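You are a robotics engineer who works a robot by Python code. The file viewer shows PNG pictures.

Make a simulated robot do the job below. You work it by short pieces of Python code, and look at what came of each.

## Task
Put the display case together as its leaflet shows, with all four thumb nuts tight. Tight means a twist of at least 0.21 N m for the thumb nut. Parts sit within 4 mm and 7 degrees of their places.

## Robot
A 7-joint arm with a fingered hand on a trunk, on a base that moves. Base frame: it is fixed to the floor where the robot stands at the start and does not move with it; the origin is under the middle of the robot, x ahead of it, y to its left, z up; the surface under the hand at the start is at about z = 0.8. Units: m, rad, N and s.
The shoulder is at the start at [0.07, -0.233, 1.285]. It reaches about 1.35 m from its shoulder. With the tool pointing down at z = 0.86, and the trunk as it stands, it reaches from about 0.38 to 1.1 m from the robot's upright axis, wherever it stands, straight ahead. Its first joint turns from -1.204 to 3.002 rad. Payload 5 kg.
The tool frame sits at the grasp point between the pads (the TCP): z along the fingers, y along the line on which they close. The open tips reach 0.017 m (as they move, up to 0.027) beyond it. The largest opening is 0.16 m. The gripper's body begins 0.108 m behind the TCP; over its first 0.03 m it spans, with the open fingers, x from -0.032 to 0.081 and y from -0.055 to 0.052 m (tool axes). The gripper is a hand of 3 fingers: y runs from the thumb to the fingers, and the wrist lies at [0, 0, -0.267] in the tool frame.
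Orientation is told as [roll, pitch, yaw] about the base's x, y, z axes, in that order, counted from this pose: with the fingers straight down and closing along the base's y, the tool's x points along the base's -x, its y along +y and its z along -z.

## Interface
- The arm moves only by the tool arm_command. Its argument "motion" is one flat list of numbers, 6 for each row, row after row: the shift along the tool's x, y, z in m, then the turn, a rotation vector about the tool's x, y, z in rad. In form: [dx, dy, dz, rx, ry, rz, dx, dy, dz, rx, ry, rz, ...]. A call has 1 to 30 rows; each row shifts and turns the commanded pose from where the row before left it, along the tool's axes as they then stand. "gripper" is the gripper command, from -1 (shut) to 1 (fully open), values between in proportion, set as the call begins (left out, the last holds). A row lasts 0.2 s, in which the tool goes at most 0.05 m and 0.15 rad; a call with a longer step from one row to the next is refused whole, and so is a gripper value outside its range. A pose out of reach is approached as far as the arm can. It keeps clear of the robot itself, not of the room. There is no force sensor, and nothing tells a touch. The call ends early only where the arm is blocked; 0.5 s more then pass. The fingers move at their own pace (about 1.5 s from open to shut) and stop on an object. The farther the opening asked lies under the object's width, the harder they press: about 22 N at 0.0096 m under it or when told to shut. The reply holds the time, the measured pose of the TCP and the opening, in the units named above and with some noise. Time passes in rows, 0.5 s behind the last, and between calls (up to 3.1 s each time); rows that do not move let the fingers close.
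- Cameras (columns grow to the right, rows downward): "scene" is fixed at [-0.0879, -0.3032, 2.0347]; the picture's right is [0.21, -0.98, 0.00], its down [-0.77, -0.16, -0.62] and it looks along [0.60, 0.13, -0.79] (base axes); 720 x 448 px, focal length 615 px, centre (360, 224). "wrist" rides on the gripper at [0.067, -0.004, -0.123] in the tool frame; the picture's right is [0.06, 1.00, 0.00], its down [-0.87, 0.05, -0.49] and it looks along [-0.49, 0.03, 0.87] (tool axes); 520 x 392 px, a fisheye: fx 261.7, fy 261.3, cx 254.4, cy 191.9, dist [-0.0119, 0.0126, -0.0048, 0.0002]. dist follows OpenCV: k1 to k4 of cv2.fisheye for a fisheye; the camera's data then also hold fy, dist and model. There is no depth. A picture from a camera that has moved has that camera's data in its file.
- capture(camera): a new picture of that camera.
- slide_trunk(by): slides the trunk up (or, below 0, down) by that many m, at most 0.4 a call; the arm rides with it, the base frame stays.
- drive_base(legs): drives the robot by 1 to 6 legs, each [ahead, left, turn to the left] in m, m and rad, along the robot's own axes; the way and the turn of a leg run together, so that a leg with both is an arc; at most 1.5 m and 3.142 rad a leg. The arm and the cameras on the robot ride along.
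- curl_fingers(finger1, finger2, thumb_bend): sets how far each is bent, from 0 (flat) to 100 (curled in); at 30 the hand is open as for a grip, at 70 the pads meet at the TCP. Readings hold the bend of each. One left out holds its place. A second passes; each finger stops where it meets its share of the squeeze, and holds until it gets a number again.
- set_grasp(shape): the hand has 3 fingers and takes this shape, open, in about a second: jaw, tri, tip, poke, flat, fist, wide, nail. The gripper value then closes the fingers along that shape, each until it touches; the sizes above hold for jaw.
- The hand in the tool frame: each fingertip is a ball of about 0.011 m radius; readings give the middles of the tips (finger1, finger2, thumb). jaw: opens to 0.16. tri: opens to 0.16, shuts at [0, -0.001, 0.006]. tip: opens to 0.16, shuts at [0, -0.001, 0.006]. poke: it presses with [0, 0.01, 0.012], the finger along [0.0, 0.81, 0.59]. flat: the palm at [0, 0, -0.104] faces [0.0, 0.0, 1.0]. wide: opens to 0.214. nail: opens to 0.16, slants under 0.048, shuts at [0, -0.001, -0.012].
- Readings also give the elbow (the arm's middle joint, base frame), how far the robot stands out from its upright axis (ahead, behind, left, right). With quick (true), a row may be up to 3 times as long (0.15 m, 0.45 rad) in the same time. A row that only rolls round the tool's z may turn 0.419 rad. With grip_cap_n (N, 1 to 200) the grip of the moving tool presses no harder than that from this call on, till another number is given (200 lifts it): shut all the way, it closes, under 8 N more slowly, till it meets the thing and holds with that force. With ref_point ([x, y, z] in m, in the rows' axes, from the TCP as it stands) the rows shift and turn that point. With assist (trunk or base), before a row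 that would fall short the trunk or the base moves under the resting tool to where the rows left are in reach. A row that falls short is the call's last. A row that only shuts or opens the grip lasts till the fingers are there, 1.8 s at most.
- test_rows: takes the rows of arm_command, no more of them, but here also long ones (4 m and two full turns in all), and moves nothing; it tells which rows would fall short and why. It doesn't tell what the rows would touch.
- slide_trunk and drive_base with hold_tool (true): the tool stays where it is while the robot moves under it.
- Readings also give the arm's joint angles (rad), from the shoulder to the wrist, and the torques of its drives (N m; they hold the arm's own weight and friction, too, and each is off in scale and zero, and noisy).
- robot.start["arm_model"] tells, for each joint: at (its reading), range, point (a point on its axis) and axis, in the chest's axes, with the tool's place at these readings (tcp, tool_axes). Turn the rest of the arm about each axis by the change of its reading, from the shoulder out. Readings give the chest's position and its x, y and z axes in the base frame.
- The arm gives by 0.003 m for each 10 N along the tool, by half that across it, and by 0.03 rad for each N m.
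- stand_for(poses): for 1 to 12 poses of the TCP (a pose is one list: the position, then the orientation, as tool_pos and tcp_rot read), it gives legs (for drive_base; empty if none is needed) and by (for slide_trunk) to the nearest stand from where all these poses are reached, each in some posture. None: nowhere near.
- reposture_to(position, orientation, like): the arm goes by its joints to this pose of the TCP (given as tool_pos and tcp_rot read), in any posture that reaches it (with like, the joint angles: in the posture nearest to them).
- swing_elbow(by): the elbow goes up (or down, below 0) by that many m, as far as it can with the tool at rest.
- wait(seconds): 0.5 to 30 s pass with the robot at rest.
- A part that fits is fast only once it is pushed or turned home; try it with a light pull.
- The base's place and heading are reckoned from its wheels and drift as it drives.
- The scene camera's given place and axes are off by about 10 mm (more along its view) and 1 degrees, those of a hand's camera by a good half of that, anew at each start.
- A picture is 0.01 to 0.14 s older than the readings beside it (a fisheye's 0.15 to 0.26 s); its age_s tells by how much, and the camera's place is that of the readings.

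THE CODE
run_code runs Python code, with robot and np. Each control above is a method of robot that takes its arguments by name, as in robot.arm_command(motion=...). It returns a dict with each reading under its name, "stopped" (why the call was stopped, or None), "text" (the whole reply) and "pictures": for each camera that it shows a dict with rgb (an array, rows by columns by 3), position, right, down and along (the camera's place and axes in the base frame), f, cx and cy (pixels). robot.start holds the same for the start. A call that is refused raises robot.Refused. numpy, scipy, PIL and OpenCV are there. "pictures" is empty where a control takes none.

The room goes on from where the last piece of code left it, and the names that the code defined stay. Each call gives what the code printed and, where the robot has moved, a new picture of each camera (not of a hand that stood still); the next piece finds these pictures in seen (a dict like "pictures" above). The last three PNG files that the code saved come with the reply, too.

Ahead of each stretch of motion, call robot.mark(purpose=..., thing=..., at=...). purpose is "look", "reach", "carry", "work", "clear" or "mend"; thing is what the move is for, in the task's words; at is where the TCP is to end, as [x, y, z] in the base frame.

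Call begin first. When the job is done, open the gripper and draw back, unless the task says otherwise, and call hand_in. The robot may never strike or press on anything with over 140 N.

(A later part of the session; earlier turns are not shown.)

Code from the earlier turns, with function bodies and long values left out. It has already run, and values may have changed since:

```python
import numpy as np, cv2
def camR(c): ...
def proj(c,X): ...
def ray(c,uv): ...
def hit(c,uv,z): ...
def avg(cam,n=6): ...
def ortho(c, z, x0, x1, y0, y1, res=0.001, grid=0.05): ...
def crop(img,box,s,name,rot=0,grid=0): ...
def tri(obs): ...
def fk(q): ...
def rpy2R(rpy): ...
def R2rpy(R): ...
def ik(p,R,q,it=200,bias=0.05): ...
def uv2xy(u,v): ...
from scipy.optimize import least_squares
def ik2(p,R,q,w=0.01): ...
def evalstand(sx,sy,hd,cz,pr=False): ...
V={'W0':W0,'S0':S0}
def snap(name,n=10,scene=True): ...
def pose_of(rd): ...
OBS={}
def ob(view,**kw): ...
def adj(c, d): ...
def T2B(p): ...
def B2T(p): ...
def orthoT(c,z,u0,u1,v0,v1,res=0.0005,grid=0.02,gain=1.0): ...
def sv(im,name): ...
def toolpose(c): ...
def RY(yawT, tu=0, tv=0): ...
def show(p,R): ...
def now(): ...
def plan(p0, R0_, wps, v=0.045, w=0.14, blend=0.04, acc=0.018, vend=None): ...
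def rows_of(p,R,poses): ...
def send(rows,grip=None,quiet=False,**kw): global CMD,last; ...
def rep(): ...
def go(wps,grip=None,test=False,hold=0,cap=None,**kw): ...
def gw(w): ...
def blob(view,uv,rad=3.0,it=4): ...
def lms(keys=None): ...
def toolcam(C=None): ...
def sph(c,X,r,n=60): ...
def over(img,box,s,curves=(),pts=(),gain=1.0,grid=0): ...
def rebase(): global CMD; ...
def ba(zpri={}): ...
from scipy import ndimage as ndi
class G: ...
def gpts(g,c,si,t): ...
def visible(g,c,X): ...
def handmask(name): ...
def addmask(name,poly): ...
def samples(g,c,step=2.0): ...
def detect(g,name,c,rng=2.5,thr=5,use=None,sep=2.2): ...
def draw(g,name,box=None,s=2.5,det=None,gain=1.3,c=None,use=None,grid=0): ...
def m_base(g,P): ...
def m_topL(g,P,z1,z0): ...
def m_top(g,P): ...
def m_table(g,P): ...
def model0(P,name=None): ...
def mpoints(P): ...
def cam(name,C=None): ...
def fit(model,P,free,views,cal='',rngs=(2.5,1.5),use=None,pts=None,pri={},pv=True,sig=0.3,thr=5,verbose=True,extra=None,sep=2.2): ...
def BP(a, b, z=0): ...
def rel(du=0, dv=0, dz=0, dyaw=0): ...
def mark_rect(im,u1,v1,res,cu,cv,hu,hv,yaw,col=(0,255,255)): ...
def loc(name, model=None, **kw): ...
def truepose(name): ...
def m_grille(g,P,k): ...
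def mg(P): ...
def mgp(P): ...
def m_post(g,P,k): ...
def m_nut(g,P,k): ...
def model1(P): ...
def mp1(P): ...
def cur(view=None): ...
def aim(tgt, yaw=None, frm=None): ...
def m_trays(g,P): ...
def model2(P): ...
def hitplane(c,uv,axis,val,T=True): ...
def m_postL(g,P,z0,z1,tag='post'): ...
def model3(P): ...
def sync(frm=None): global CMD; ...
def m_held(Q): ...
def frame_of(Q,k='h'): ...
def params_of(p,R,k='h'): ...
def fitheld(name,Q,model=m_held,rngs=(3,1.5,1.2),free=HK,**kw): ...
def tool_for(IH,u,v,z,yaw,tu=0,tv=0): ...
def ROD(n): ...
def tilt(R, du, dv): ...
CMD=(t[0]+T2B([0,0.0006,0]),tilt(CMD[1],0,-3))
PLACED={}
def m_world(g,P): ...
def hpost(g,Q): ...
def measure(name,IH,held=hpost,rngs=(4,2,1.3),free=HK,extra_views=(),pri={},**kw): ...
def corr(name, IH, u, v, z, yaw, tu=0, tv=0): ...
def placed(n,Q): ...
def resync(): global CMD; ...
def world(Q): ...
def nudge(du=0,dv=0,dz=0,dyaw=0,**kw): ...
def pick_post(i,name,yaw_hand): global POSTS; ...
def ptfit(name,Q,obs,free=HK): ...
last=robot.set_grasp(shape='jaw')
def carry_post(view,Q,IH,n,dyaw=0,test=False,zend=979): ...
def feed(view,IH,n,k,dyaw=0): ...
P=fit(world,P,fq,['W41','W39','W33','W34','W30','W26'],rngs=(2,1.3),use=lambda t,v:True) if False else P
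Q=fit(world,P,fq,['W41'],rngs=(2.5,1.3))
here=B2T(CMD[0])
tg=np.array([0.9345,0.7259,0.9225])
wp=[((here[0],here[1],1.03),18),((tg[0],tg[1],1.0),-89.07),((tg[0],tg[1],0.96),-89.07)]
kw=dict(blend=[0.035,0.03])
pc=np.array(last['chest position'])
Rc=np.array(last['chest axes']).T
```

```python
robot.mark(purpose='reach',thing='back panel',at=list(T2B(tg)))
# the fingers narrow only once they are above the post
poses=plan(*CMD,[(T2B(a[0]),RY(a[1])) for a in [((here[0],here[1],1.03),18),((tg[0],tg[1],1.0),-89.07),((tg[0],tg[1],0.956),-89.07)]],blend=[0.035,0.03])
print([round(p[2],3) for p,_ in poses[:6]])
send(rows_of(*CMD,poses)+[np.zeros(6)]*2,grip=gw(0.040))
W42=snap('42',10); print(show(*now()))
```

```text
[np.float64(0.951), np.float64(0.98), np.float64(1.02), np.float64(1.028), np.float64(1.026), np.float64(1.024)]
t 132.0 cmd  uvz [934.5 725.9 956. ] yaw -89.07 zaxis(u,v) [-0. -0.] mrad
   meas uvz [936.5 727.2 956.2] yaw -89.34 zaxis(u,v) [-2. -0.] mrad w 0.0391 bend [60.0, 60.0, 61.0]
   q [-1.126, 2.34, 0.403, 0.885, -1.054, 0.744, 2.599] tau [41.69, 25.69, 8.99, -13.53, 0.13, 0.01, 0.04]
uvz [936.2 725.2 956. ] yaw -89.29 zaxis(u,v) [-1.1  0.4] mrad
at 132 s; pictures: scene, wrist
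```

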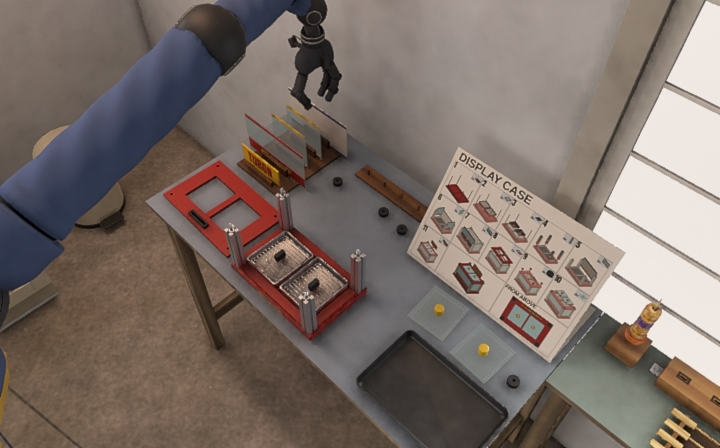

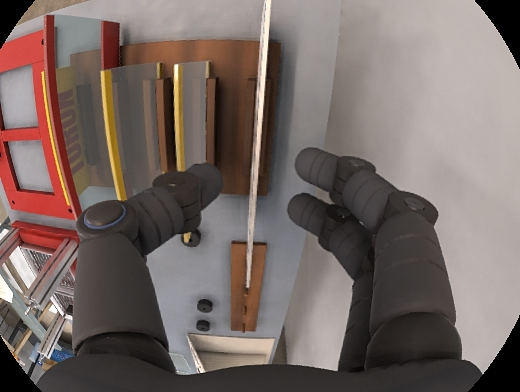

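```python
P.update(pt=1.5,pHt=122,Lb=117.2,Ls=66.5,Lf=116.5,Hf=120.5,
 bpu=934.8,bpv=725.9,bpz=806.8,bpyaw=0.93,bptu=0,bptv=0, s1u=882.4,s1v=724.5,s1z=806.5,s1yaw=1,s1tu=0,s1tv=0, s2u=830.7,s2v=723.4,s2z=806.5,s2yaw=1,s2tu=0,s2tv=0,
 fpu=778.7,fpv=722.5,fpz=806.5,fpyaw=0.93,fptu=0,fptv=0, rku=831,rkv=723,rkyaw=0.93,rkA=123.5,rkB=88.5,rkz=806.5)
RACK=['bp','s1','s2','fp']; INCASE=[]
def m_panelL(g,P,k,tag='pan'):
    L=P['Lb' if k=='bp' else 'Lf' if k=='fp' else 'Ls']; H=P['Hf' if k=='fp' else 'pHt']; t=P['pt']
    if k=='bp': g.cub(-t,t,-L,L,0,H,tag)
    else:
        g.cub(-t,t,-L,L,0,H,tag,solid=False); g.solid(-t,t,-L,L,H-7,H); g.solid(-t,t,-L,L,0,32 if k=='fp' else 7)
def m_panel(g,P,k):
    g.fr(*[P[k+x] for x in('u','v','z','yaw','tu','tv')]); m_panelL(g,P,k)
def m_rack(g,P):
    g.fr(P['rku'],P['rkv'],0,P['rkyaw']); g.cub(-P['rkA'],P['rkA'],-P['rkB'],P['rkB'],P['zt'],P['rkz'],'rack',vert=False)
    for a in(-104,-52,0,52,104):
        for s in(-1,1): g.solid(a+s*2,a+s*8,-55,55,P['rkz'],P['rkz']+22)
TOP=True; NUTS='1234'
def m_world(g,P):
    m_base(g,P); m_trays(g,P); m_table(g,P); m_rack(g,P)
    if TOP: m_top(g,P)
    for i in NUTS: m_nut(g,P,'n'+i)
    for n in PLACED:
        g.fr(P['q'+n+'u'],P['q'+n+'v'],P['zb'],P['q'+n+'yaw']); m_postL(g,P,0,130,'qpost')
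    for k in RACK+INCASE: m_panel(g,P,k)
def mrack(P):
    g=G(); m_rack(g,P); m_top(g,P); m_table(g,P)
    for i in NUTS: m_nut(g,P,'n'+i)
    for k in RACK: m_panel(g,P,k)
    return g.done()
def ppts(P):
    d={}
    for k in RACK:
        g=G().fr(*[P[k+x] for x in('u','v','z','yaw','tu','tv')]); L=P['Lb' if k=='bp' else 'Lf' if k=='fp' else 'Ls']; H=P['Hf' if k=='fp' else 'pHt']
        d[k+'R']=g.X((0,-L,H)); d[k+'L']=g.X((0,L,H))
    return d
loc('W42',world,rngs=(4,2.5,1.3),use=lambda t,v:not t.startswith(('pan','rack')))
fk_=['rku','rkv','rkyaw','rkA','rkB','rkz','pt','pHt','Lb','Ls','Lf','Hf']+[k+x for k in RACK for x in('u','v','yaw','tv')]
Q=fit(mrack,P,fk_,['W42','W17','W20','W26','W2','W1','S1'],rngs=(3,2,1.3),pv=False,pts=ppts,sep=1.6)
sv(draw(mrack(Q),'W42',(0,0,330,340),3.8,det=fit.D['W42']),'a.png')
```

```text
W42 n 679 med 0.15 in 0.83 [-1.3 -0.3  0.1 -0.3 -1.9 -0.3]
rku 831.39(0.12), rkv 724.51(0.10), rkyaw 1.02(0.05), rkA 123.89(0.12), rkB 89.79(0.09), rkz 807.33(0.17), pt 0.74(0.04), pHt 120.93(0.11), Lb 116.89(0.19), Ls 67.53(0.09), Lf 117.73(0.11), Hf 120.60(0.15), bpu 935.35(0.15), bpv 725.93(0.19), bpyaw 0.98(0.04), bptv -12.35(1.56), s1u 883.66(0.41), s1v 725.18(0.11), s1yaw 1.08(0.10), s1tv -11.07(3.54), s2u 832.66(0.36), s2v 724.59(0.13), s2yaw 1.08(0.13), s2tv -20.60(3.31), fpu 778.90(0.16), fpv 723.59(0.11), fpyaw 0.99(0.05), fptv -1.23(1.73)
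   W42 n 1467 med 0.25 in 0.69 
   W17 n 608 med 0.16 in 0.78 
   W20 n 659 med 0.21 in 0.91 
   W26 n 1027 med 0.19 in 0.90 
   W2 n 820 med 0.15 in 0.93 
   W1 n 1066 med 0.15 in 0.90 
   S1 n 1034 med 0.15 in 0.87
at 132 s; pictures: a.png
```

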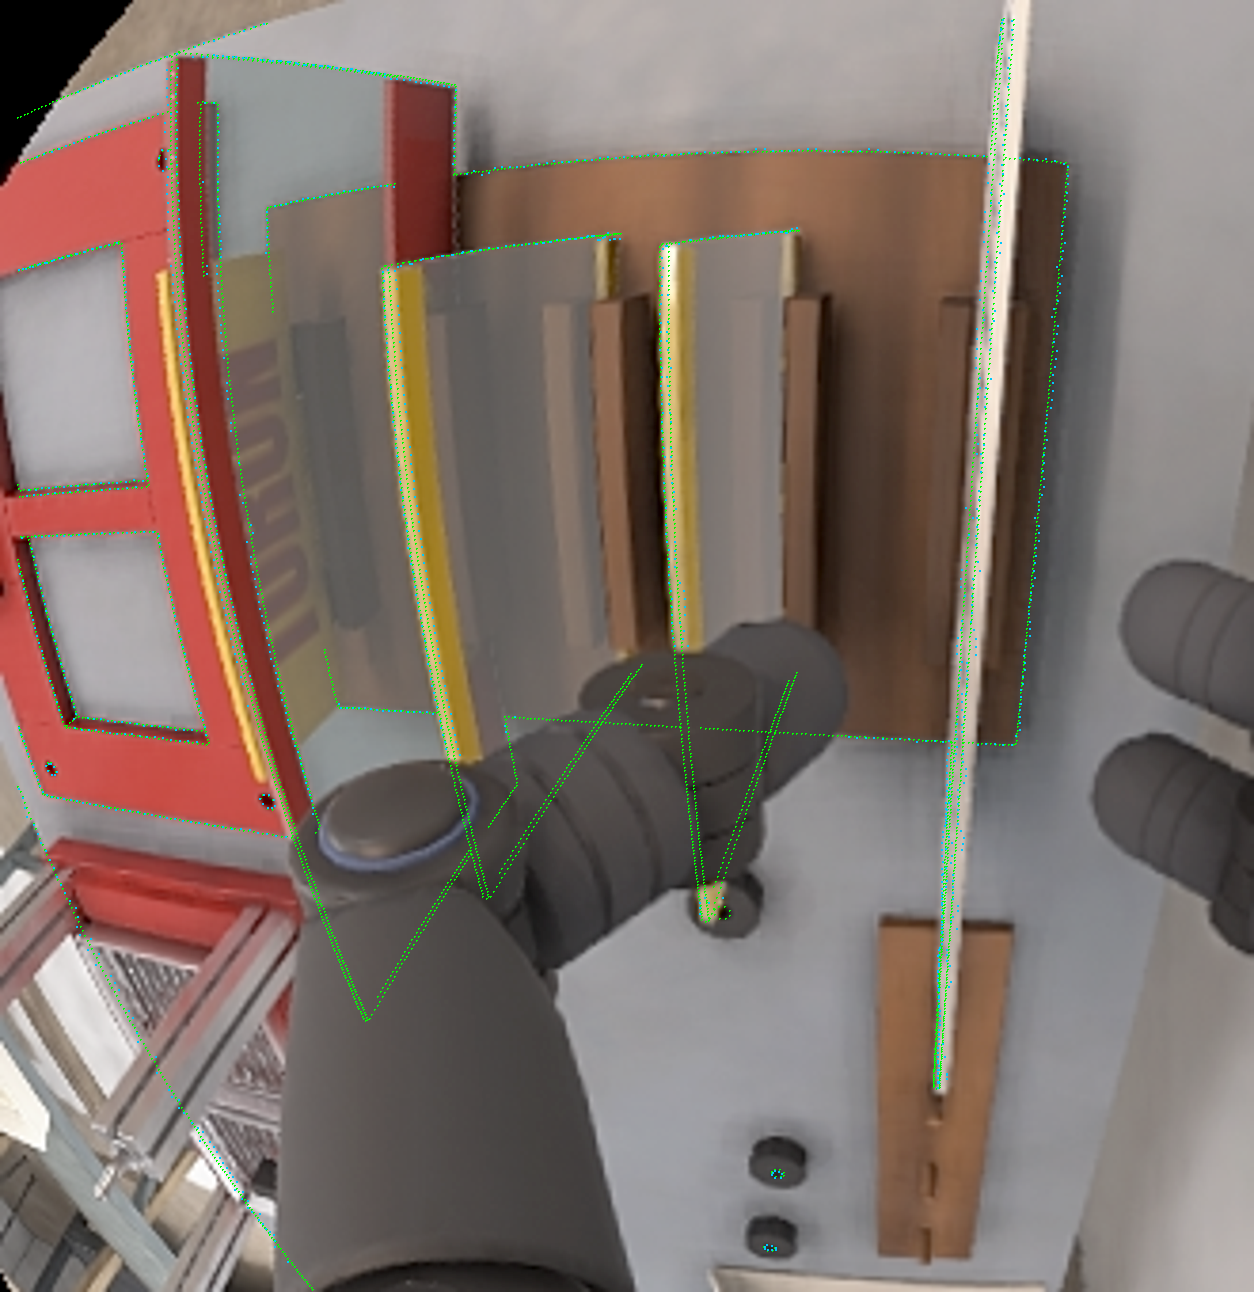

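```python
P.update({k:Q[k] for k in('rku','rkv','rkyaw','rkA','rkB','rkz','bpv','s1v','s2v','fpv')}); P.update(Lb=117.5,Lf=117.5,Ls=67.5,pHt=121,Hf=121,bpz=807.2,s1z=807.2,s2z=807.2,fpz=807.2,bpyaw=1,s1yaw=1,s2yaw=1,fpyaw=1)
def ridge(name,rows,x0f,half=7):
    # centre of the bright strip in the given picture rows
    im=V[name]['rgb'].astype(float).sum(2); out=[]
    for y in rows:
        x0=int(round(x0f(y))); p=im[y-1:y+2,x0-half:x0+half+1].mean(0); xs=np.arange(x0-half,x0+half+1)
        w=np.clip(p-(p.max()-0.3*(p.max()-p.min())),0,None); out.append(((w*xs).sum()/w.sum(),y))
    return np.array(out)
r_=ridge('W42',range(45,280,25),lambda y:267.3-20*y/285); X=B2T(hit(cam('W42'),r_,0.9282))*1e3; print(X[:,:2].round(1).T)
pf=np.polyfit(X[:,1]-725.9,X[:,0],1); print(pf, B2T(hit(cam('W42'),(247.3,287.3),0.9282)))
ub=pf[1]*1e-3
t=truepose('W42'); print(show(*t))
go([aim((ub,0.7259,0.95),-89.0,t),aim((ub,0.7259,0.9225),-89.0,t)],grip=gw(0.018),v=[0.004,0.012],blend=0.002,hold=1)
W43=snap('43',6); print(show(*now()))
```

```text
[[934.  934.4 934.3 934.9 935.1 934.8 935.3 935.3 936.  936.8]
 [805.9 790.7 775.4 759.7 743.3 725.7 706.6 685.1 660.6 631.5]]
[-1.38566251e-02  9.35131872e+02] [0.93733074 0.60761846 0.9282    ]
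uvz [934.6 725.2 955.8] yaw -89.33 zaxis(u,v) [-2.9 -0. ] mrad
t 133.5 cmd  uvz [935.1 726.6 922.7] yaw -88.74 zaxis(u,v) [2.9 0.1] mrad
   meas uvz [936.6 728.  923.5] yaw -88.77 zaxis(u,v) [ 7.  -1.8] mrad w 0.0185 bend [66.0, 66.0, 66.0]
   q [-1.129, 2.358, 0.311, 0.929, -0.908, 0.766, 2.705] tau [42.98, 24.78, 8.3, -13.88, 0.14, -0.06, 0.1]
uvz [935.6 726.2 923. ] yaw -88.86 zaxis(u,v) [ 3.3 -1.1] mrad
at 134 s; pictures: scene, wrist
```

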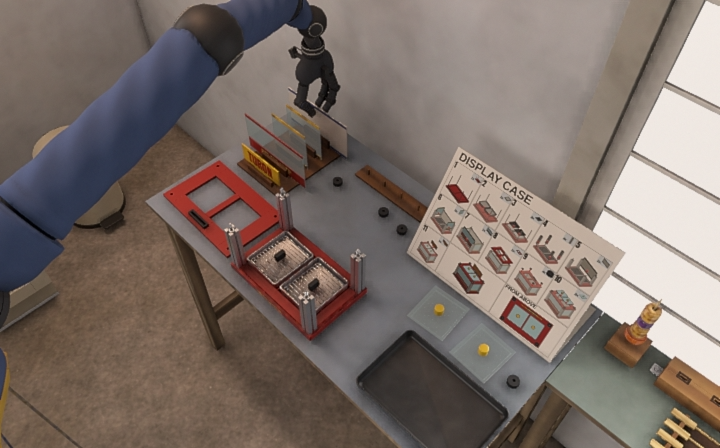

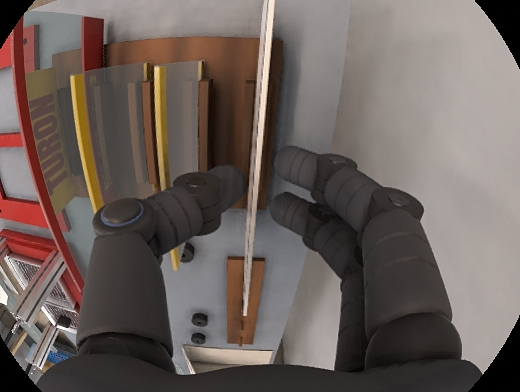

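```python
send([np.zeros(6)],grip=-1,grip_cap_n=22); print(last['fingertips'])
W44=snap('44',8)
RACK=['s1','s2','fp']
loc('W44',world,rngs=(3,2,1.3),use=lambda t,v:not t.startswith(('pan',))); print(show(*truepose('W44')))
sv(np.hstack([over(W44['rgb'],(225,0,305,170),7,gain=1.0,grid=10),over(W44['rgb'],(215,170,295,340),7,gain=1.0,grid=10)]),'a.png')
```

```text
t 135.2 cmd  uvz [935.1 726.6 922.7] yaw -88.74 zaxis(u,v) [2.9 0.1] mrad
   meas uvz [936.8 727.6 923.4] yaw -88.77 zaxis(u,v) [7.  0.2] mrad w 0.0 bend [70.0, 70.0, 71.0]
   q [-1.127, 2.356, 0.311, 0.93, -0.908, 0.763, 2.705] tau [42.96, 25.57, 7.81, -13.28, -0.05, -0.01, 0.1]
[[0.0144, 0.0101, 0.0058], [-0.0153, 0.0091, 0.0057], [-0.0004, -0.0096, 0.0039]]

   W44 n 671 med 0.17 in 0.85 [-0.8  0.4  1.1 -0.1  1.3 -0.2]
uvz [935.3 725.1 922.2] yaw -88.81 zaxis(u,v) [ 5.9 -0.3] mrad
at 135 s; pictures: scene, wrist, a.png
```

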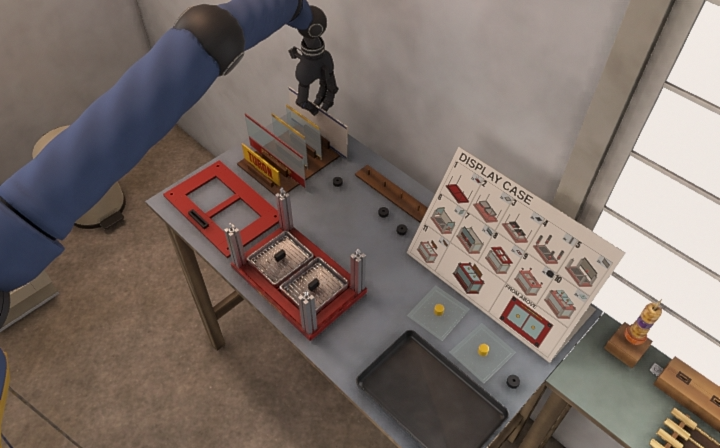

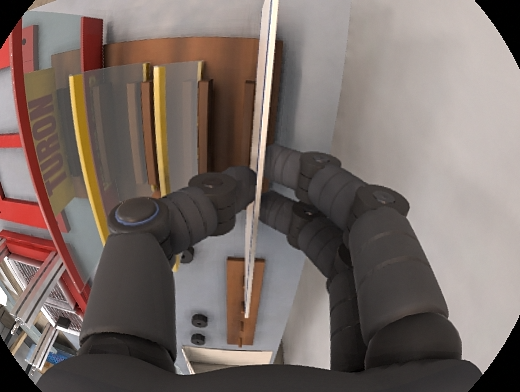

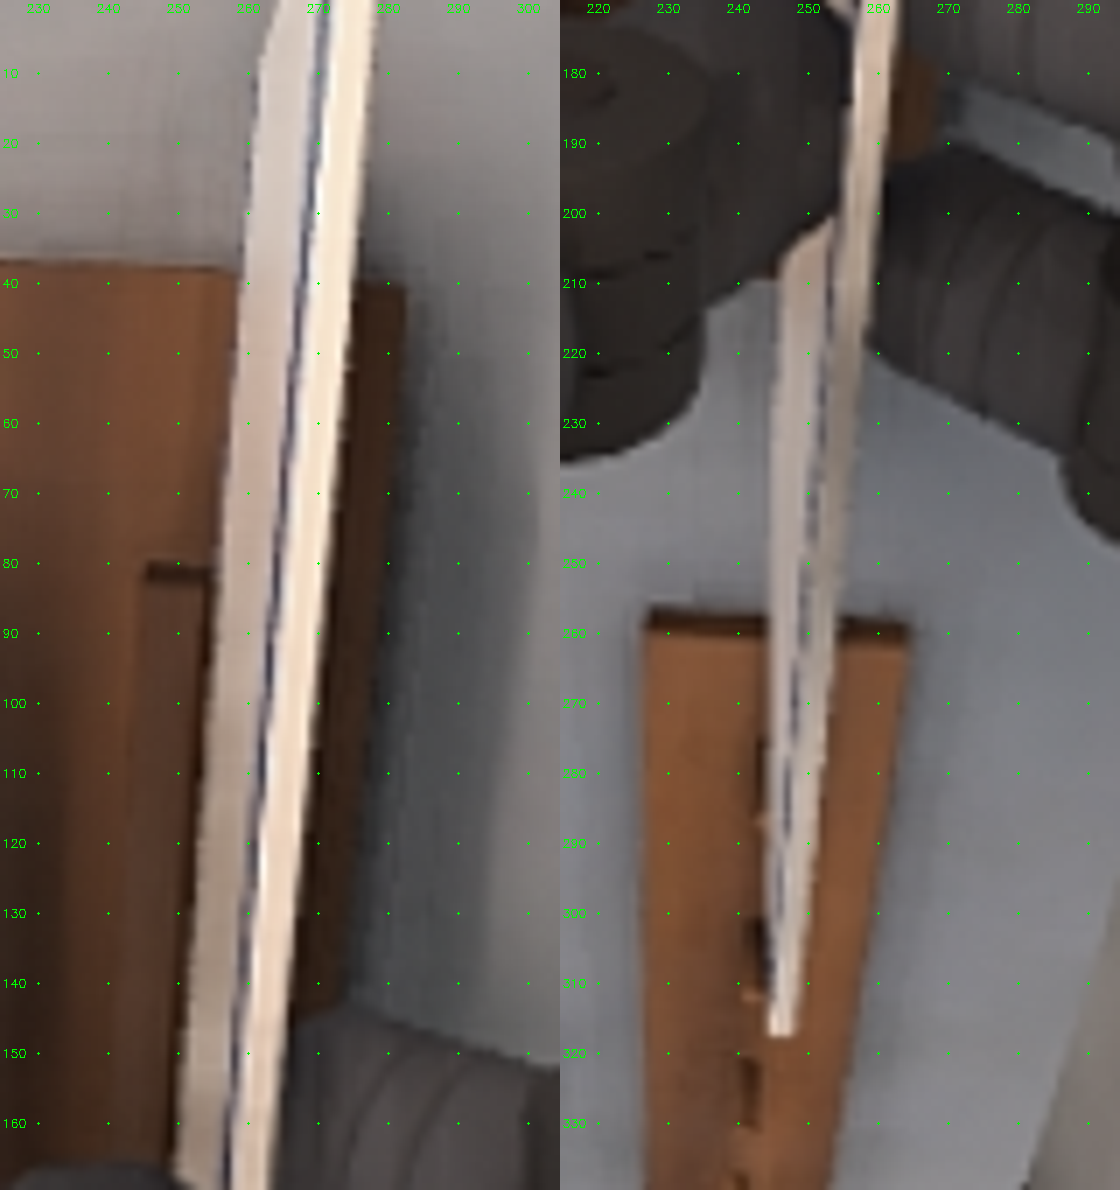

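```python
def mk_hpanel(k,side=-1):
    def f(g,Q):
        L=Q['Lb' if k=='bp' else 'Lf' if k=='fp' else 'Ls']; H=Q['pHt']; t=Q['pt']; s=side
        g.line((-s*t,-L,H),(-s*t,L,H),'ohT'); g.line((s*t,-L,0),(s*t,L,0),'ohB')
        for e in(-1,1): g.line((s*t,e*L,0),(s*t,e*L,H),'ohV'); g.line((-t,e*L,H),(t,e*L,H),'ohE')
        if k=='bp': g.solid(-t,t,-L,L,0,H)
        else:
            g.line((s*t,-L,H-8),(s*t,L,H-8),'hband'); g.solid(-t,t,-L,L,H-8,H); g.solid(-t,t,-L,L,0,32 if k=='fp' else 7)
    return f
hb=mk_hpanel('bp')
tp,tR=truepose('W44'); g=G().fr(934.5,725.9,807.2,1,0,15)
Q,IH=measure('W44',(tR.T@(g.p-tp),tR.T@g.R),held=hb,rngs=(3,2,1.3),pri=dict(hz=0.3,htu=1),use=lambda t,v:not t.startswith('pan'))
sv(np.hstack([draw(measure.g,'W44',(225,0,305,170),6,det=fit.D['W44']),draw(measure.g,'W44',(215,170,295,340),6,det=fit.D['W44'])]),'a.png')
def slot(n1,n2):
    a=np.array([P['q'+n1+'u'],P['q'+n1+'v']]); b=np.array([P['q'+n2+'u'],P['q'+n2+'v']]); d=a-b
    return (a+b)/2,np.degrees(np.arctan2(-d[0],d[1])),np.linalg.norm(d)
print(slot('BL','BR'))
```

```text
hu 935.42(0.22), hv 727.17(1.57), hz 807.20(0.30), hyaw 0.93(0.13), htu -0.00(1.00), htv 11.96(1.57)
   W44 n 800 med 0.15 in 0.88 [-0.8  0.4  1.1 -0.1  1.3 -0.2]
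tool uvz [935.3 725.1 922.2] yaw -88.81 zaxis(u,v) [ 5.9 -0.3] mrad | in hand [  2.17  -0.5  115.  ]
(array([652.11144834, 400.79374905]), np.float64(1.052704875092332), np.float64(249.7124392665534))
at 135 s; pictures: a.png
```

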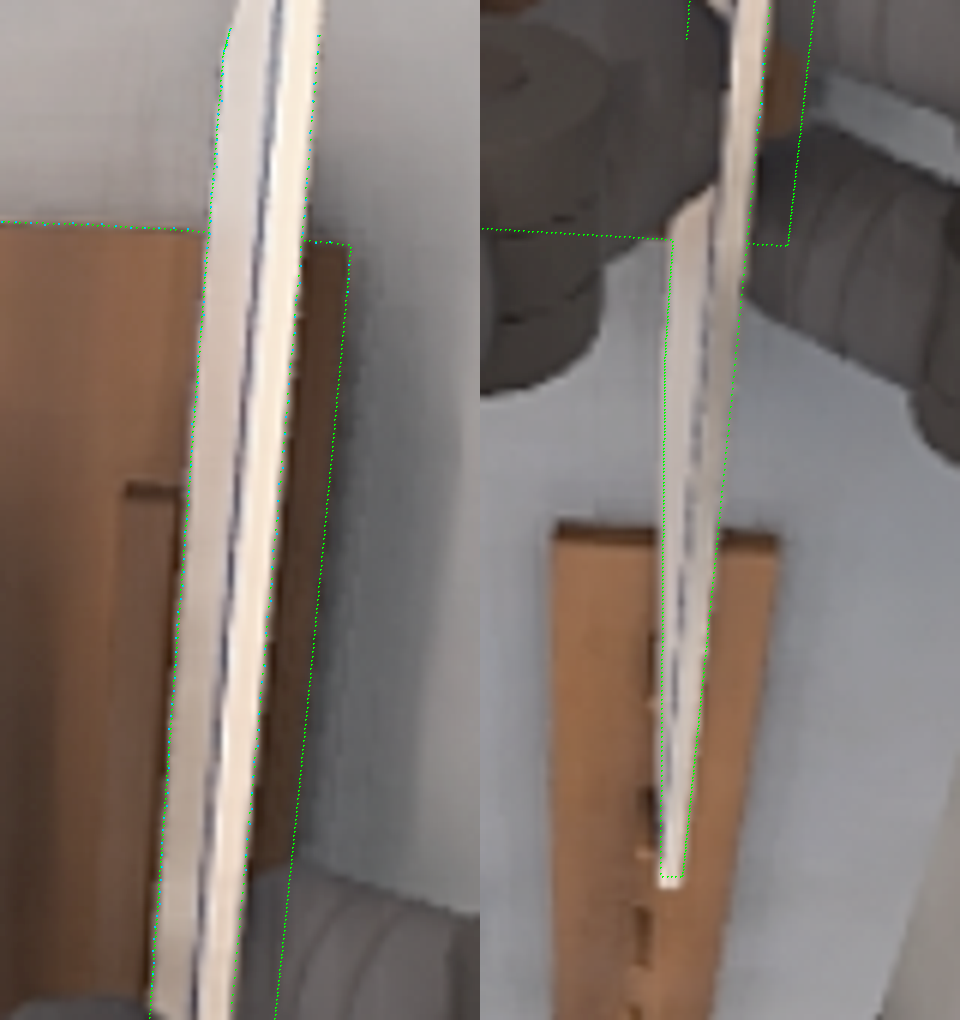

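```python
def handmask(name):
    c=V[name]
    if 'mask' not in c:
        im=c['rgb'].astype(int);m=np.zeros(im.shape[:2],bool)
        if name[0]=='W':
            dark=(im.max(2)<92)&(im.max(2)-im.min(2)<17);dark=ndi.binary_opening(dark,iterations=2)
            lab,n=ndi.label(dark);keep=set(lab[-3,:])|set(lab[2,[2,-3]]);keep.discard(0);m=np.isin(lab,list(keep))
            m=ndi.binary_closing(np.pad(m,8,mode='edge'),iterations=1)[8:-8,8:-8]
            lab,n=ndi.label(~m);sz=np.bincount(lab.ravel());m|=sz[lab]<250;m=ndi.binary_dilation(m,iterations=3)
        c['mask']=m
    return c['mask']
V['W44'].pop('mask')
Q,IH=measure('W44',IH,held=hb,rngs=(3,2,1.3),pri=dict(hz=0.3,htu=1),use=lambda t,v:not t.startswith('pan'))
ctr,yw,_=slot('BL','BR')
def carry_panel(view,Q,IH,ctr,yw,thing,zend=959,via=None,test=False):
    q=rel(0,0,35); a=corr(view,IH,Q['hu'],Q['hv'],995,Q['hyaw']); b=corr(view,IH,*ctr,992,yw); c=corr(view,IH,*ctr,zend,yw)
    kw=dict(v=[0.018,0.045,0.045,0.014],blend=[0.005,0.035,0.012])
    if test: go([q,a,b,c],test=True,**kw); return
    robot.mark(purpose='carry',thing=thing,at=list(T2B((c[0][0],c[0][1],0.944))))
    go([q,a,b,c],hold=2,**kw)
carry_panel('W44',Q,IH,ctr,yw,'back panel',test=True)
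```

```text
hu 935.06(0.21), hv 724.86(0.72), hz 807.30(0.28), hyaw 0.90(0.06), htu -0.04(1.00), htv 14.44(1.48)
   W44 n 866 med 0.17 in 0.87 [-0.7  0.1  1.3 -0.3  0.7 -0.8]
tool uvz [935.3 725.1 921.9] yaw -88.80 zaxis(u,v) [ 5.1 -0.5] mrad | in hand [ -0.21  -0.81 114.6 ]
19 every row is in reach
fingertips at the last pose, as now bent (base frame): [[0.782, -0.016, 1.069], [0.765, -0.04, 1.069], [0.757, -0.018, 1.07]]
at 135 s; pictures: scene, wrist
```

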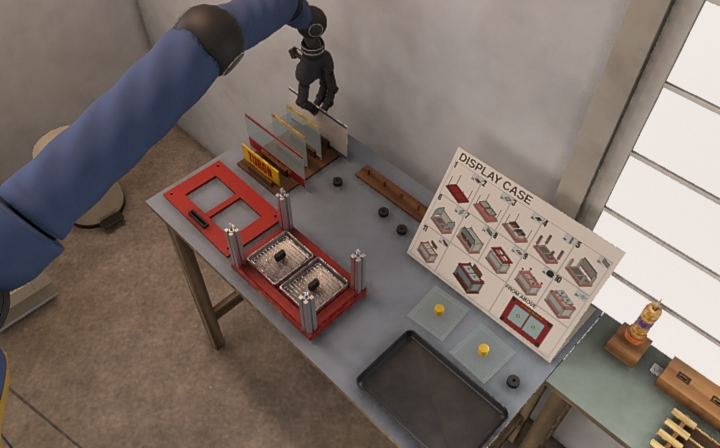

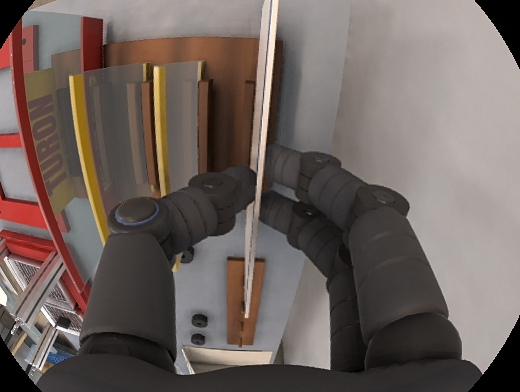

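```python
carry_panel('W44',Q,IH,ctr,yw,'back panel',zend=979)
W45=snap('45',10)
Q,IH2=measure('W45',IH,held=hb,rngs=(4,2.5,1.3),pri=dict(hz=1,htu=8),use=lambda t,v:not t.startswith('pan')); print(ctr,yw)
sv(draw(measure.g,'W45',(150,0,380,340),3.6,det=fit.D['W45']),'a.png')
```

```text
t 139.3 cmd  uvz [ 650.5  402.5 1094.4] yaw -88.58 zaxis(u,v) [17.3  0.2] mrad
   meas uvz [ 649.4  403.6 1094.3] yaw -88.77 zaxis(u,v) [17.   0.4] mrad w 0.0 bend [70.0, 70.0, 71.0]
   q [0.3, 2.213, -0.604, 1.958, -1.108, 0.454, 2.693] tau [7.51, 61.83, 16.22, -9.84, -0.02, 0.04, 0.12]
hu 645.83(0.18), hv 402.36(0.89), hz 980.39(0.58), hyaw 1.13(0.07), htu -3.28(6.76), htv 39.97(1.67)
   W45 n 711 med 0.18 in 0.85 [-1.1  0.6  1.4  2.1  0.4 -2.6]
tool uvz [ 648.8  401.1 1093.7] yaw -88.66 zaxis(u,v) [13.9 -1. ] mrad | in hand [  1.5   -4.52 113.21]
[652.11144834 400.79374905] 1.052704875092332
at 139 s; pictures: scene, wrist, a.png
```

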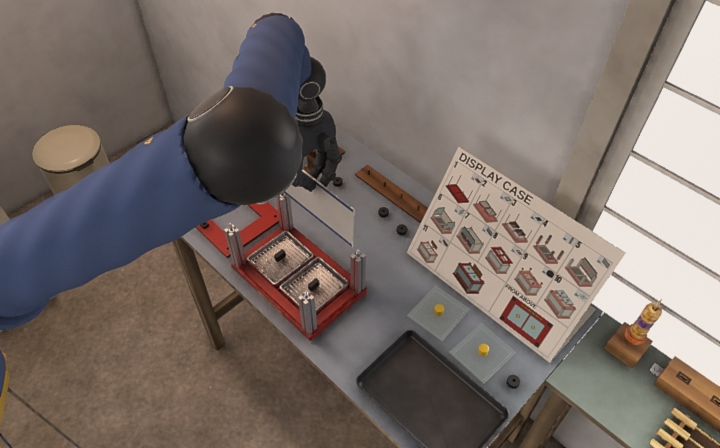

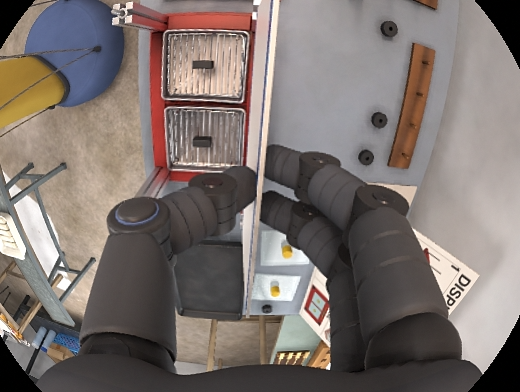

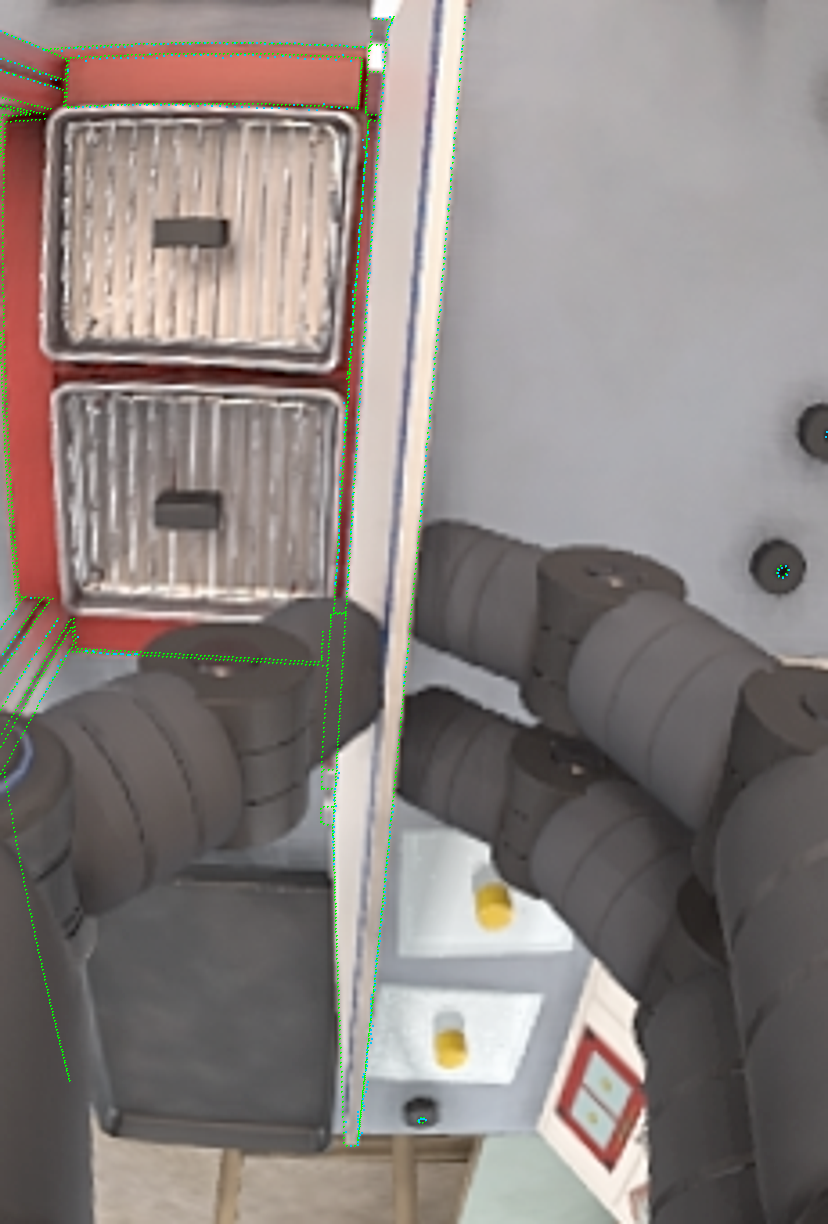

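```python
def scenemask(name):
    im=V[name]['rgb'].astype(int); m=((im[...,2]>im[...,0]+22)|((im.max(2)<95)&(np.ptp(im,axis=2)<18)))
    m=ndi.binary_opening(m,iterations=2); lab,n=ndi.label(ndi.binary_closing(m,iterations=2)); sz=np.bincount(lab.ravel()); m=(sz[lab]>250)&(lab>0)
    V[name]['mask']=ndi.binary_dilation(m,iterations=2)
for s in('S41','S42','S44','S45'): scenemask(s)
nopan=lambda t,v:not t.startswith('pan')
Q=fit(world,P,['q'+n+k for n in PLACED for k in('u','v','yaw')],['S42','S41','S44','W41','W42'],cal='s',rngs=(1.5,1.2),use=nopan,pri={'q'+n+k:(P['q'+n+k],0.5) for n in PLACED for k in 'uv'})
def mk_hpanel(k,side=-1):
    def f(g,Q):
        L=Q['Lb' if k=='bp' else 'Lf' if k=='fp' else 'Ls']; H=Q['pHt']; t=Q['pt']; s=side
        g.line((-s*t,-L,H),(-s*t,L,H),'ohT'); g.line((s*t,-L,0),(s*t,L,0),'ohB')
        for e in(-1,1): g.line((s*t,e*L,0),(s*t,e*L,H),'ohV'); g.line((-t,e*L,H),(t,e*L,H),'ohE')
        g.line((-s*t,-L,0),(-s*t,-L,H),'ohW')
        if k=='bp': g.solid(-t,t,-L,L,0,H)
        else:
            g.line((s*t,-L,H-8),(s*t,L,H-8),'hband'); g.solid(-t,t,-L,L,H-8,H); g.solid(-t,t,-L,L,0,32 if k=='fp' else 7)
    return f
hb=mk_hpanel('bp')
useP=lambda t,v:not t.startswith('pan') and not (v[0]=='S' and t in('ohV','ohE','ohB')) and not (v[0]=='W' and t=='ohW')
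Q,IH3=measure('W45',IH2,held=hb,rngs=(2,1.3),pri=dict(hz=1,htu=8),use=useP,extra_views=['S45'])
sv(np.hstack([draw(measure.g,'S45',(275,160,375,280),7,det=fit.D['S45'],gain=1.1),over(V['S45']['rgb'],(275,160,375,280),7,gain=1.1)]),'a.png')
```

```text
qBLu 649.66(0.16), qBLv 525.86(0.22), qBLyaw -0.39(0.51), qFLu 500.15(0.18), qFLv 524.10(0.23), qFLyaw 0.14(1.01), qFRu 503.66(0.16), qFRv 274.38(0.16), qFRyaw -1.29(0.88), qBRu 654.55(0.15), qBRv 275.86(0.11), qBRyaw 3.12(0.23)
  s [-6.95 -8.16 12.39 18.22  4.22 -9.24] +- [1.  1.  0.6 0.7 0.7 0.4]
   S42 n 742 med 0.15 in 0.94 
   S41 n 411 med 0.11 in 0.91 
   S44 n 740 med 0.15 in 0.93 
   W41 n 908 med 0.13 in 0.94 [-0.4  0.2  0.8  1.4  0.4  0.8]
   W42 n 871 med 0.16 in 0.83 [-1.3 -0.2  0.3 -0.3 -2.4  0. ]
hu 645.77(0.18), hv 403.55(0.50), hz 980.81(0.52), hyaw 1.04(0.06), htu -7.36(5.41), htv 38.55(1.53)
   W45 n 710 med 0.19 in 0.85 [-1.2  0.5  1.5  2.1  0.6 -2.5]
   S45 n 523 med 0.12 in 0.89 
tool uvz [ 648.7  401.1 1093.6] yaw -88.66 zaxis(u,v) [14.2 -1. ] mrad | in hand [  2.7   -4.49 112.71]
at 139 s; pictures: a.png
```

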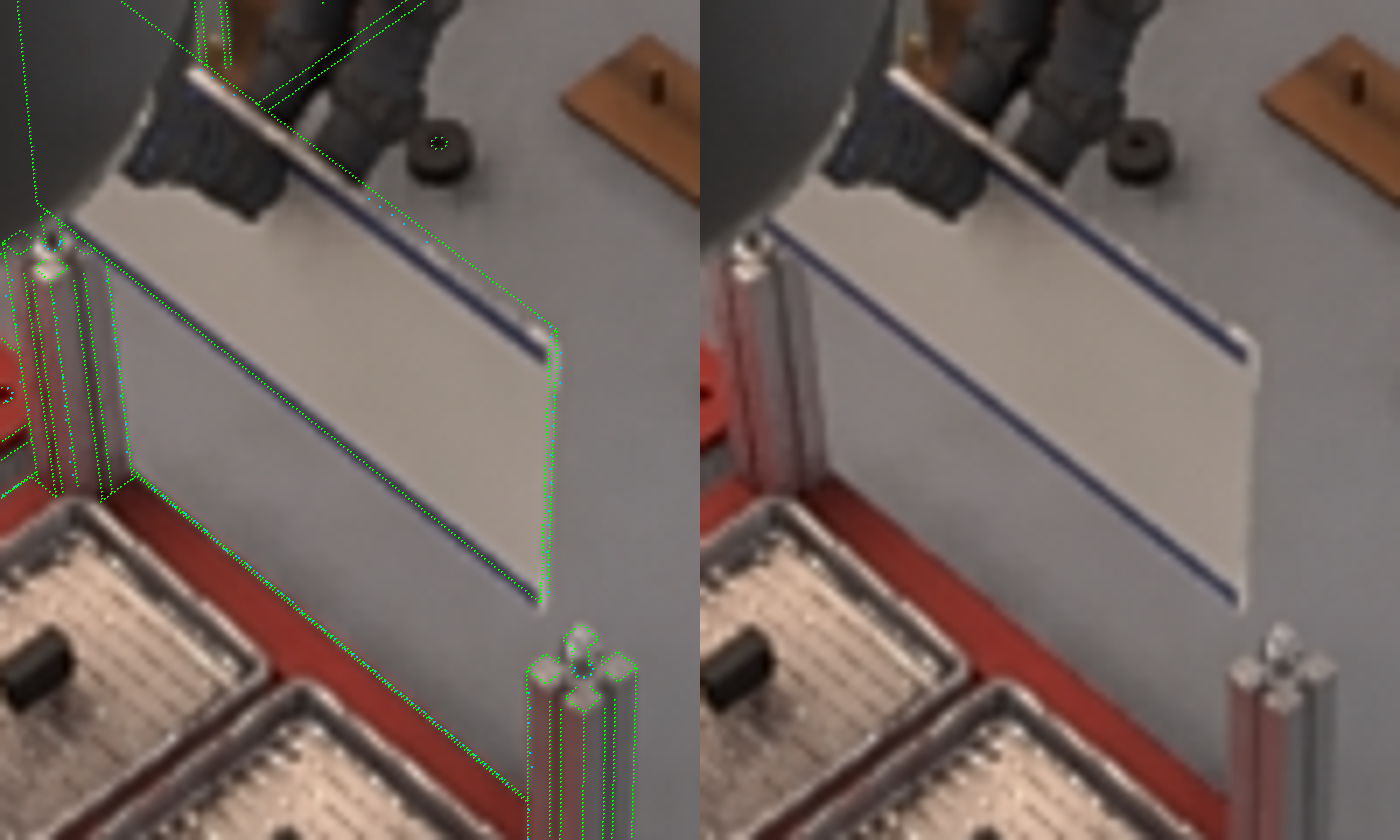

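```python
P.update(st1=119,st2=111,sb1=9,sb2=2,Lst=115.5,bpu=935.1,bptv=0)
def stripes(g,Q,s=-1):
    t=Q['pt']
    g.rect(s*t,s*t,-Q['Lst'],Q['Lst'],Q['st1'],'x') if False else None
    for z in('st1','st2','sb1','sb2'): g.line((s*t,-Q['Lst'],Q[z]),(s*t,Q['Lst'],Q[z]),'ostripe')
    for e in(-1,1): g.line((s*t,e*Q['Lst'],Q['st1']),(s*t,e*Q['Lst'],Q['st2']),'ostripe'); g.line((s*t,e*Q['Lst'],Q['sb1']),(s*t,e*Q['Lst'],Q['sb2']),'ostripe')
def mbp(Q):
    g=G(); m_rack(g,Q)
    for k in('s1','s2','fp'): m_panel(g,Q,k)
    g.fr(*[Q['bp'+x] for x in('u','v','z','yaw','tu','tv')]); hb(g,Q); stripes(g,Q); return g.done()
Qs=fit(mbp,P,['st1','st2','sb1','sb2','Lst','bpv','Lb'],['W20','W21','W22','W26','W27','W1','S1','S42'],pv=False,rngs=(1.5,1.0,1.0),use=lambda t,v:t in('ostripe','ohT','ohW'))
sv(np.hstack([draw(mbp(Qs),'W26',(0,130,60,270),8,det=fit.D['W26'],use=lambda t:t[0]=='o'),draw(mbp(Qs),'S1',(275,70,360,182),10,det=fit.D['S1'],use=lambda t:t[0]=='o')]),'a.png')
```

```text
st1 120.57(0.16), st2 111.86(0.16), sb1 10.27(0.23), sb2 2.94(0.26), Lst 116.62(0.33), bpv 726.74(0.33), Lb 116.47(0.38)
   W20 n 174 med 0.08 in 0.95 
   W21 n 194 med 0.11 in 0.96 
   W22 n 212 med 0.07 in 0.98 
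   W26 n 204 med 0.12 in 0.71 
   W27 n 45 med 0.32 in 0.71 
   W1 n 63 med 0.07 in 0.98 
   S1 n 159 med 0.17 in 0.95 
   S42 n 65 med 0.14 in 0.97
at 139 s; pictures: a.png
```

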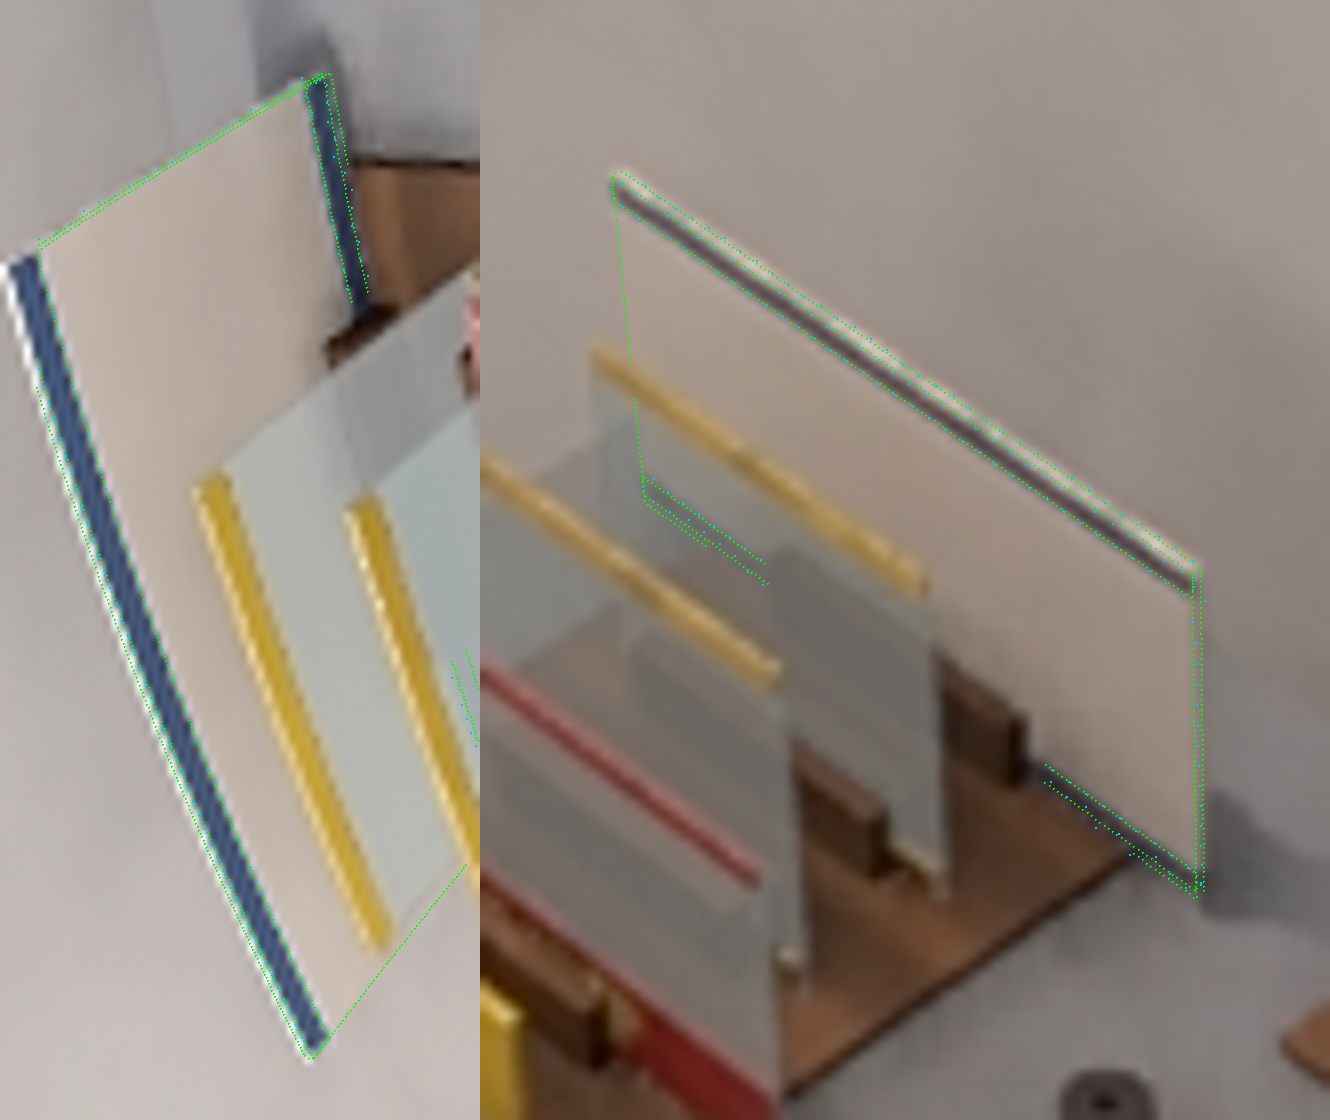

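```python
P.update({k:Qs[k] for k in('st1','st2','sb1','sb2','Lst')}); P['Lb']=117.2
def hbs(g,Q): hb(g,Q); stripes(g,Q)
useP=lambda t,v:not t.startswith('pan') and not (v[0]=='S' and t in('ohV','ohE','ohB','ohT')) and not (v[0]=='W' and t in('ohW','ostripe'))
IH0=(np.array([IH2[0][0],IH2[0][1],0.1146]),IH2[1])
Q,IH=measure('W45',IH0,held=hbs,rngs=(1.5,1.0,1.0),pri=dict(hz=1,htu=8),use=useP,extra_views=['S45'])
sv(np.hstack([draw(measure.g,'S45',(275,160,375,280),7,det=fit.D['S45'],gain=1.1),draw(measure.g,'W45',(225,200,275,340),6,det=fit.D['W45'],gain=1.1)]),'a.png')
```

```text
hu 645.44(0.14), hv 403.92(0.36), hz 975.99(0.35), hyaw 1.02(0.06), htu -1.19(3.90), htv 42.33(1.45)
   W45 n 695 med 0.19 in 0.85 [-1.5  0.5  1.6  2.1  1.2 -2.2]
   S45 n 629 med 0.13 in 0.93 
tool uvz [ 648.5  401.1 1093.5] yaw -88.66 zaxis(u,v) [14.9 -1. ] mrad | in hand [  3.07  -4.73 117.46]
at 139 s; pictures: a.png
```

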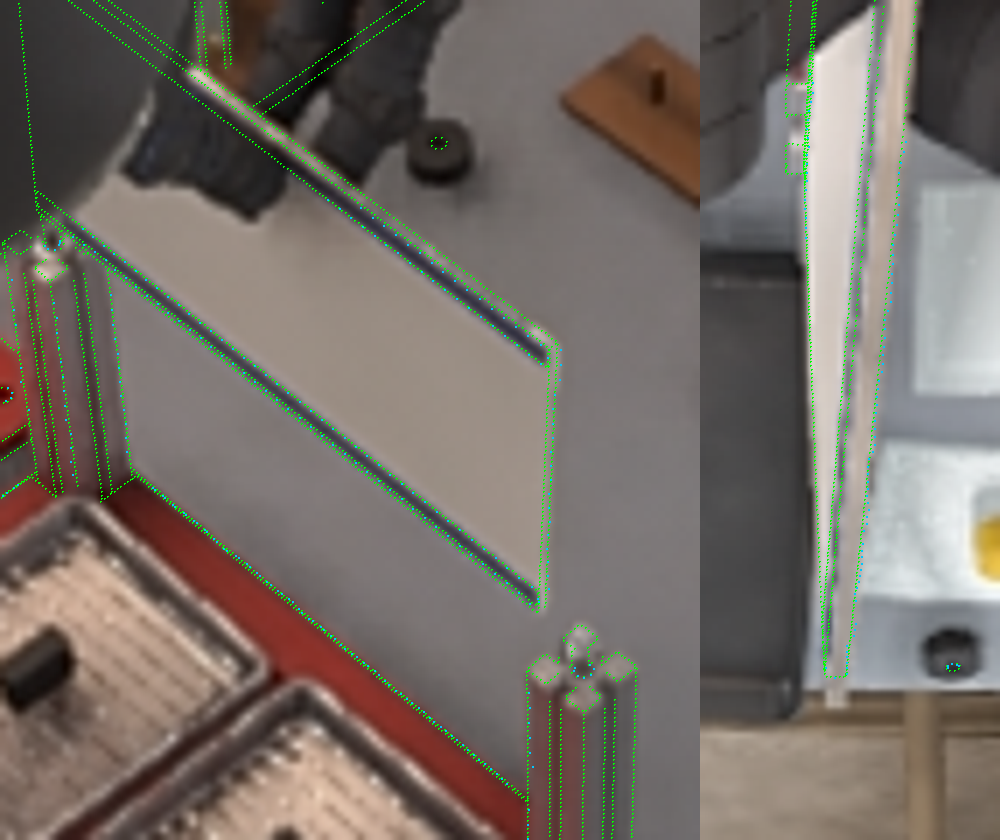

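```python
HP={'20':(649.56,527.49,986.02,-0.27,8.73,-18.97),'21':(651.13,526.12,977.05,0.73,-1.01,-6.35),'26':(503.34,526.38,979.47,-14.39,-12.24,-73.46),'28':(500.58,523.40,970.34,0.73,2.5,-1.8),'34':(504.06,275.19,974.91,.94,8.96,-1.53)}
ims=[]
for k,h in HP.items():
    g=G(); g.fr(*h); m_postL(g,P,0,130); g.done(); c=cam('S'+k); t=proj(c,g.X((0,0,130))); x,y=int(t[0]),int(t[1])
    ims.append(draw(g,'S'+k,(x-12,y-10,x+14,y+55),11,gain=1.2))
sv(np.hstack(ims),'a.png')
print(show(*toolpose(W45)),show(*pose_of(W45['rd'])))
sv(np.hstack([draw(world(P),'W45',(90,0,290,200),5,gain=1.1),draw(world(P),'W45',(330,0,430,200),5,gain=1.1)]),'b.png')
```

```text
uvz [ 649.7  402.1 1094.8] yaw -88.81 zaxis(u,v) [15. -3.] mrad uvz [ 649.4  403.6 1094.3] yaw -88.77 zaxis(u,v) [17.   0.4] mrad
at 139 s; pictures: a.png, b.png
```

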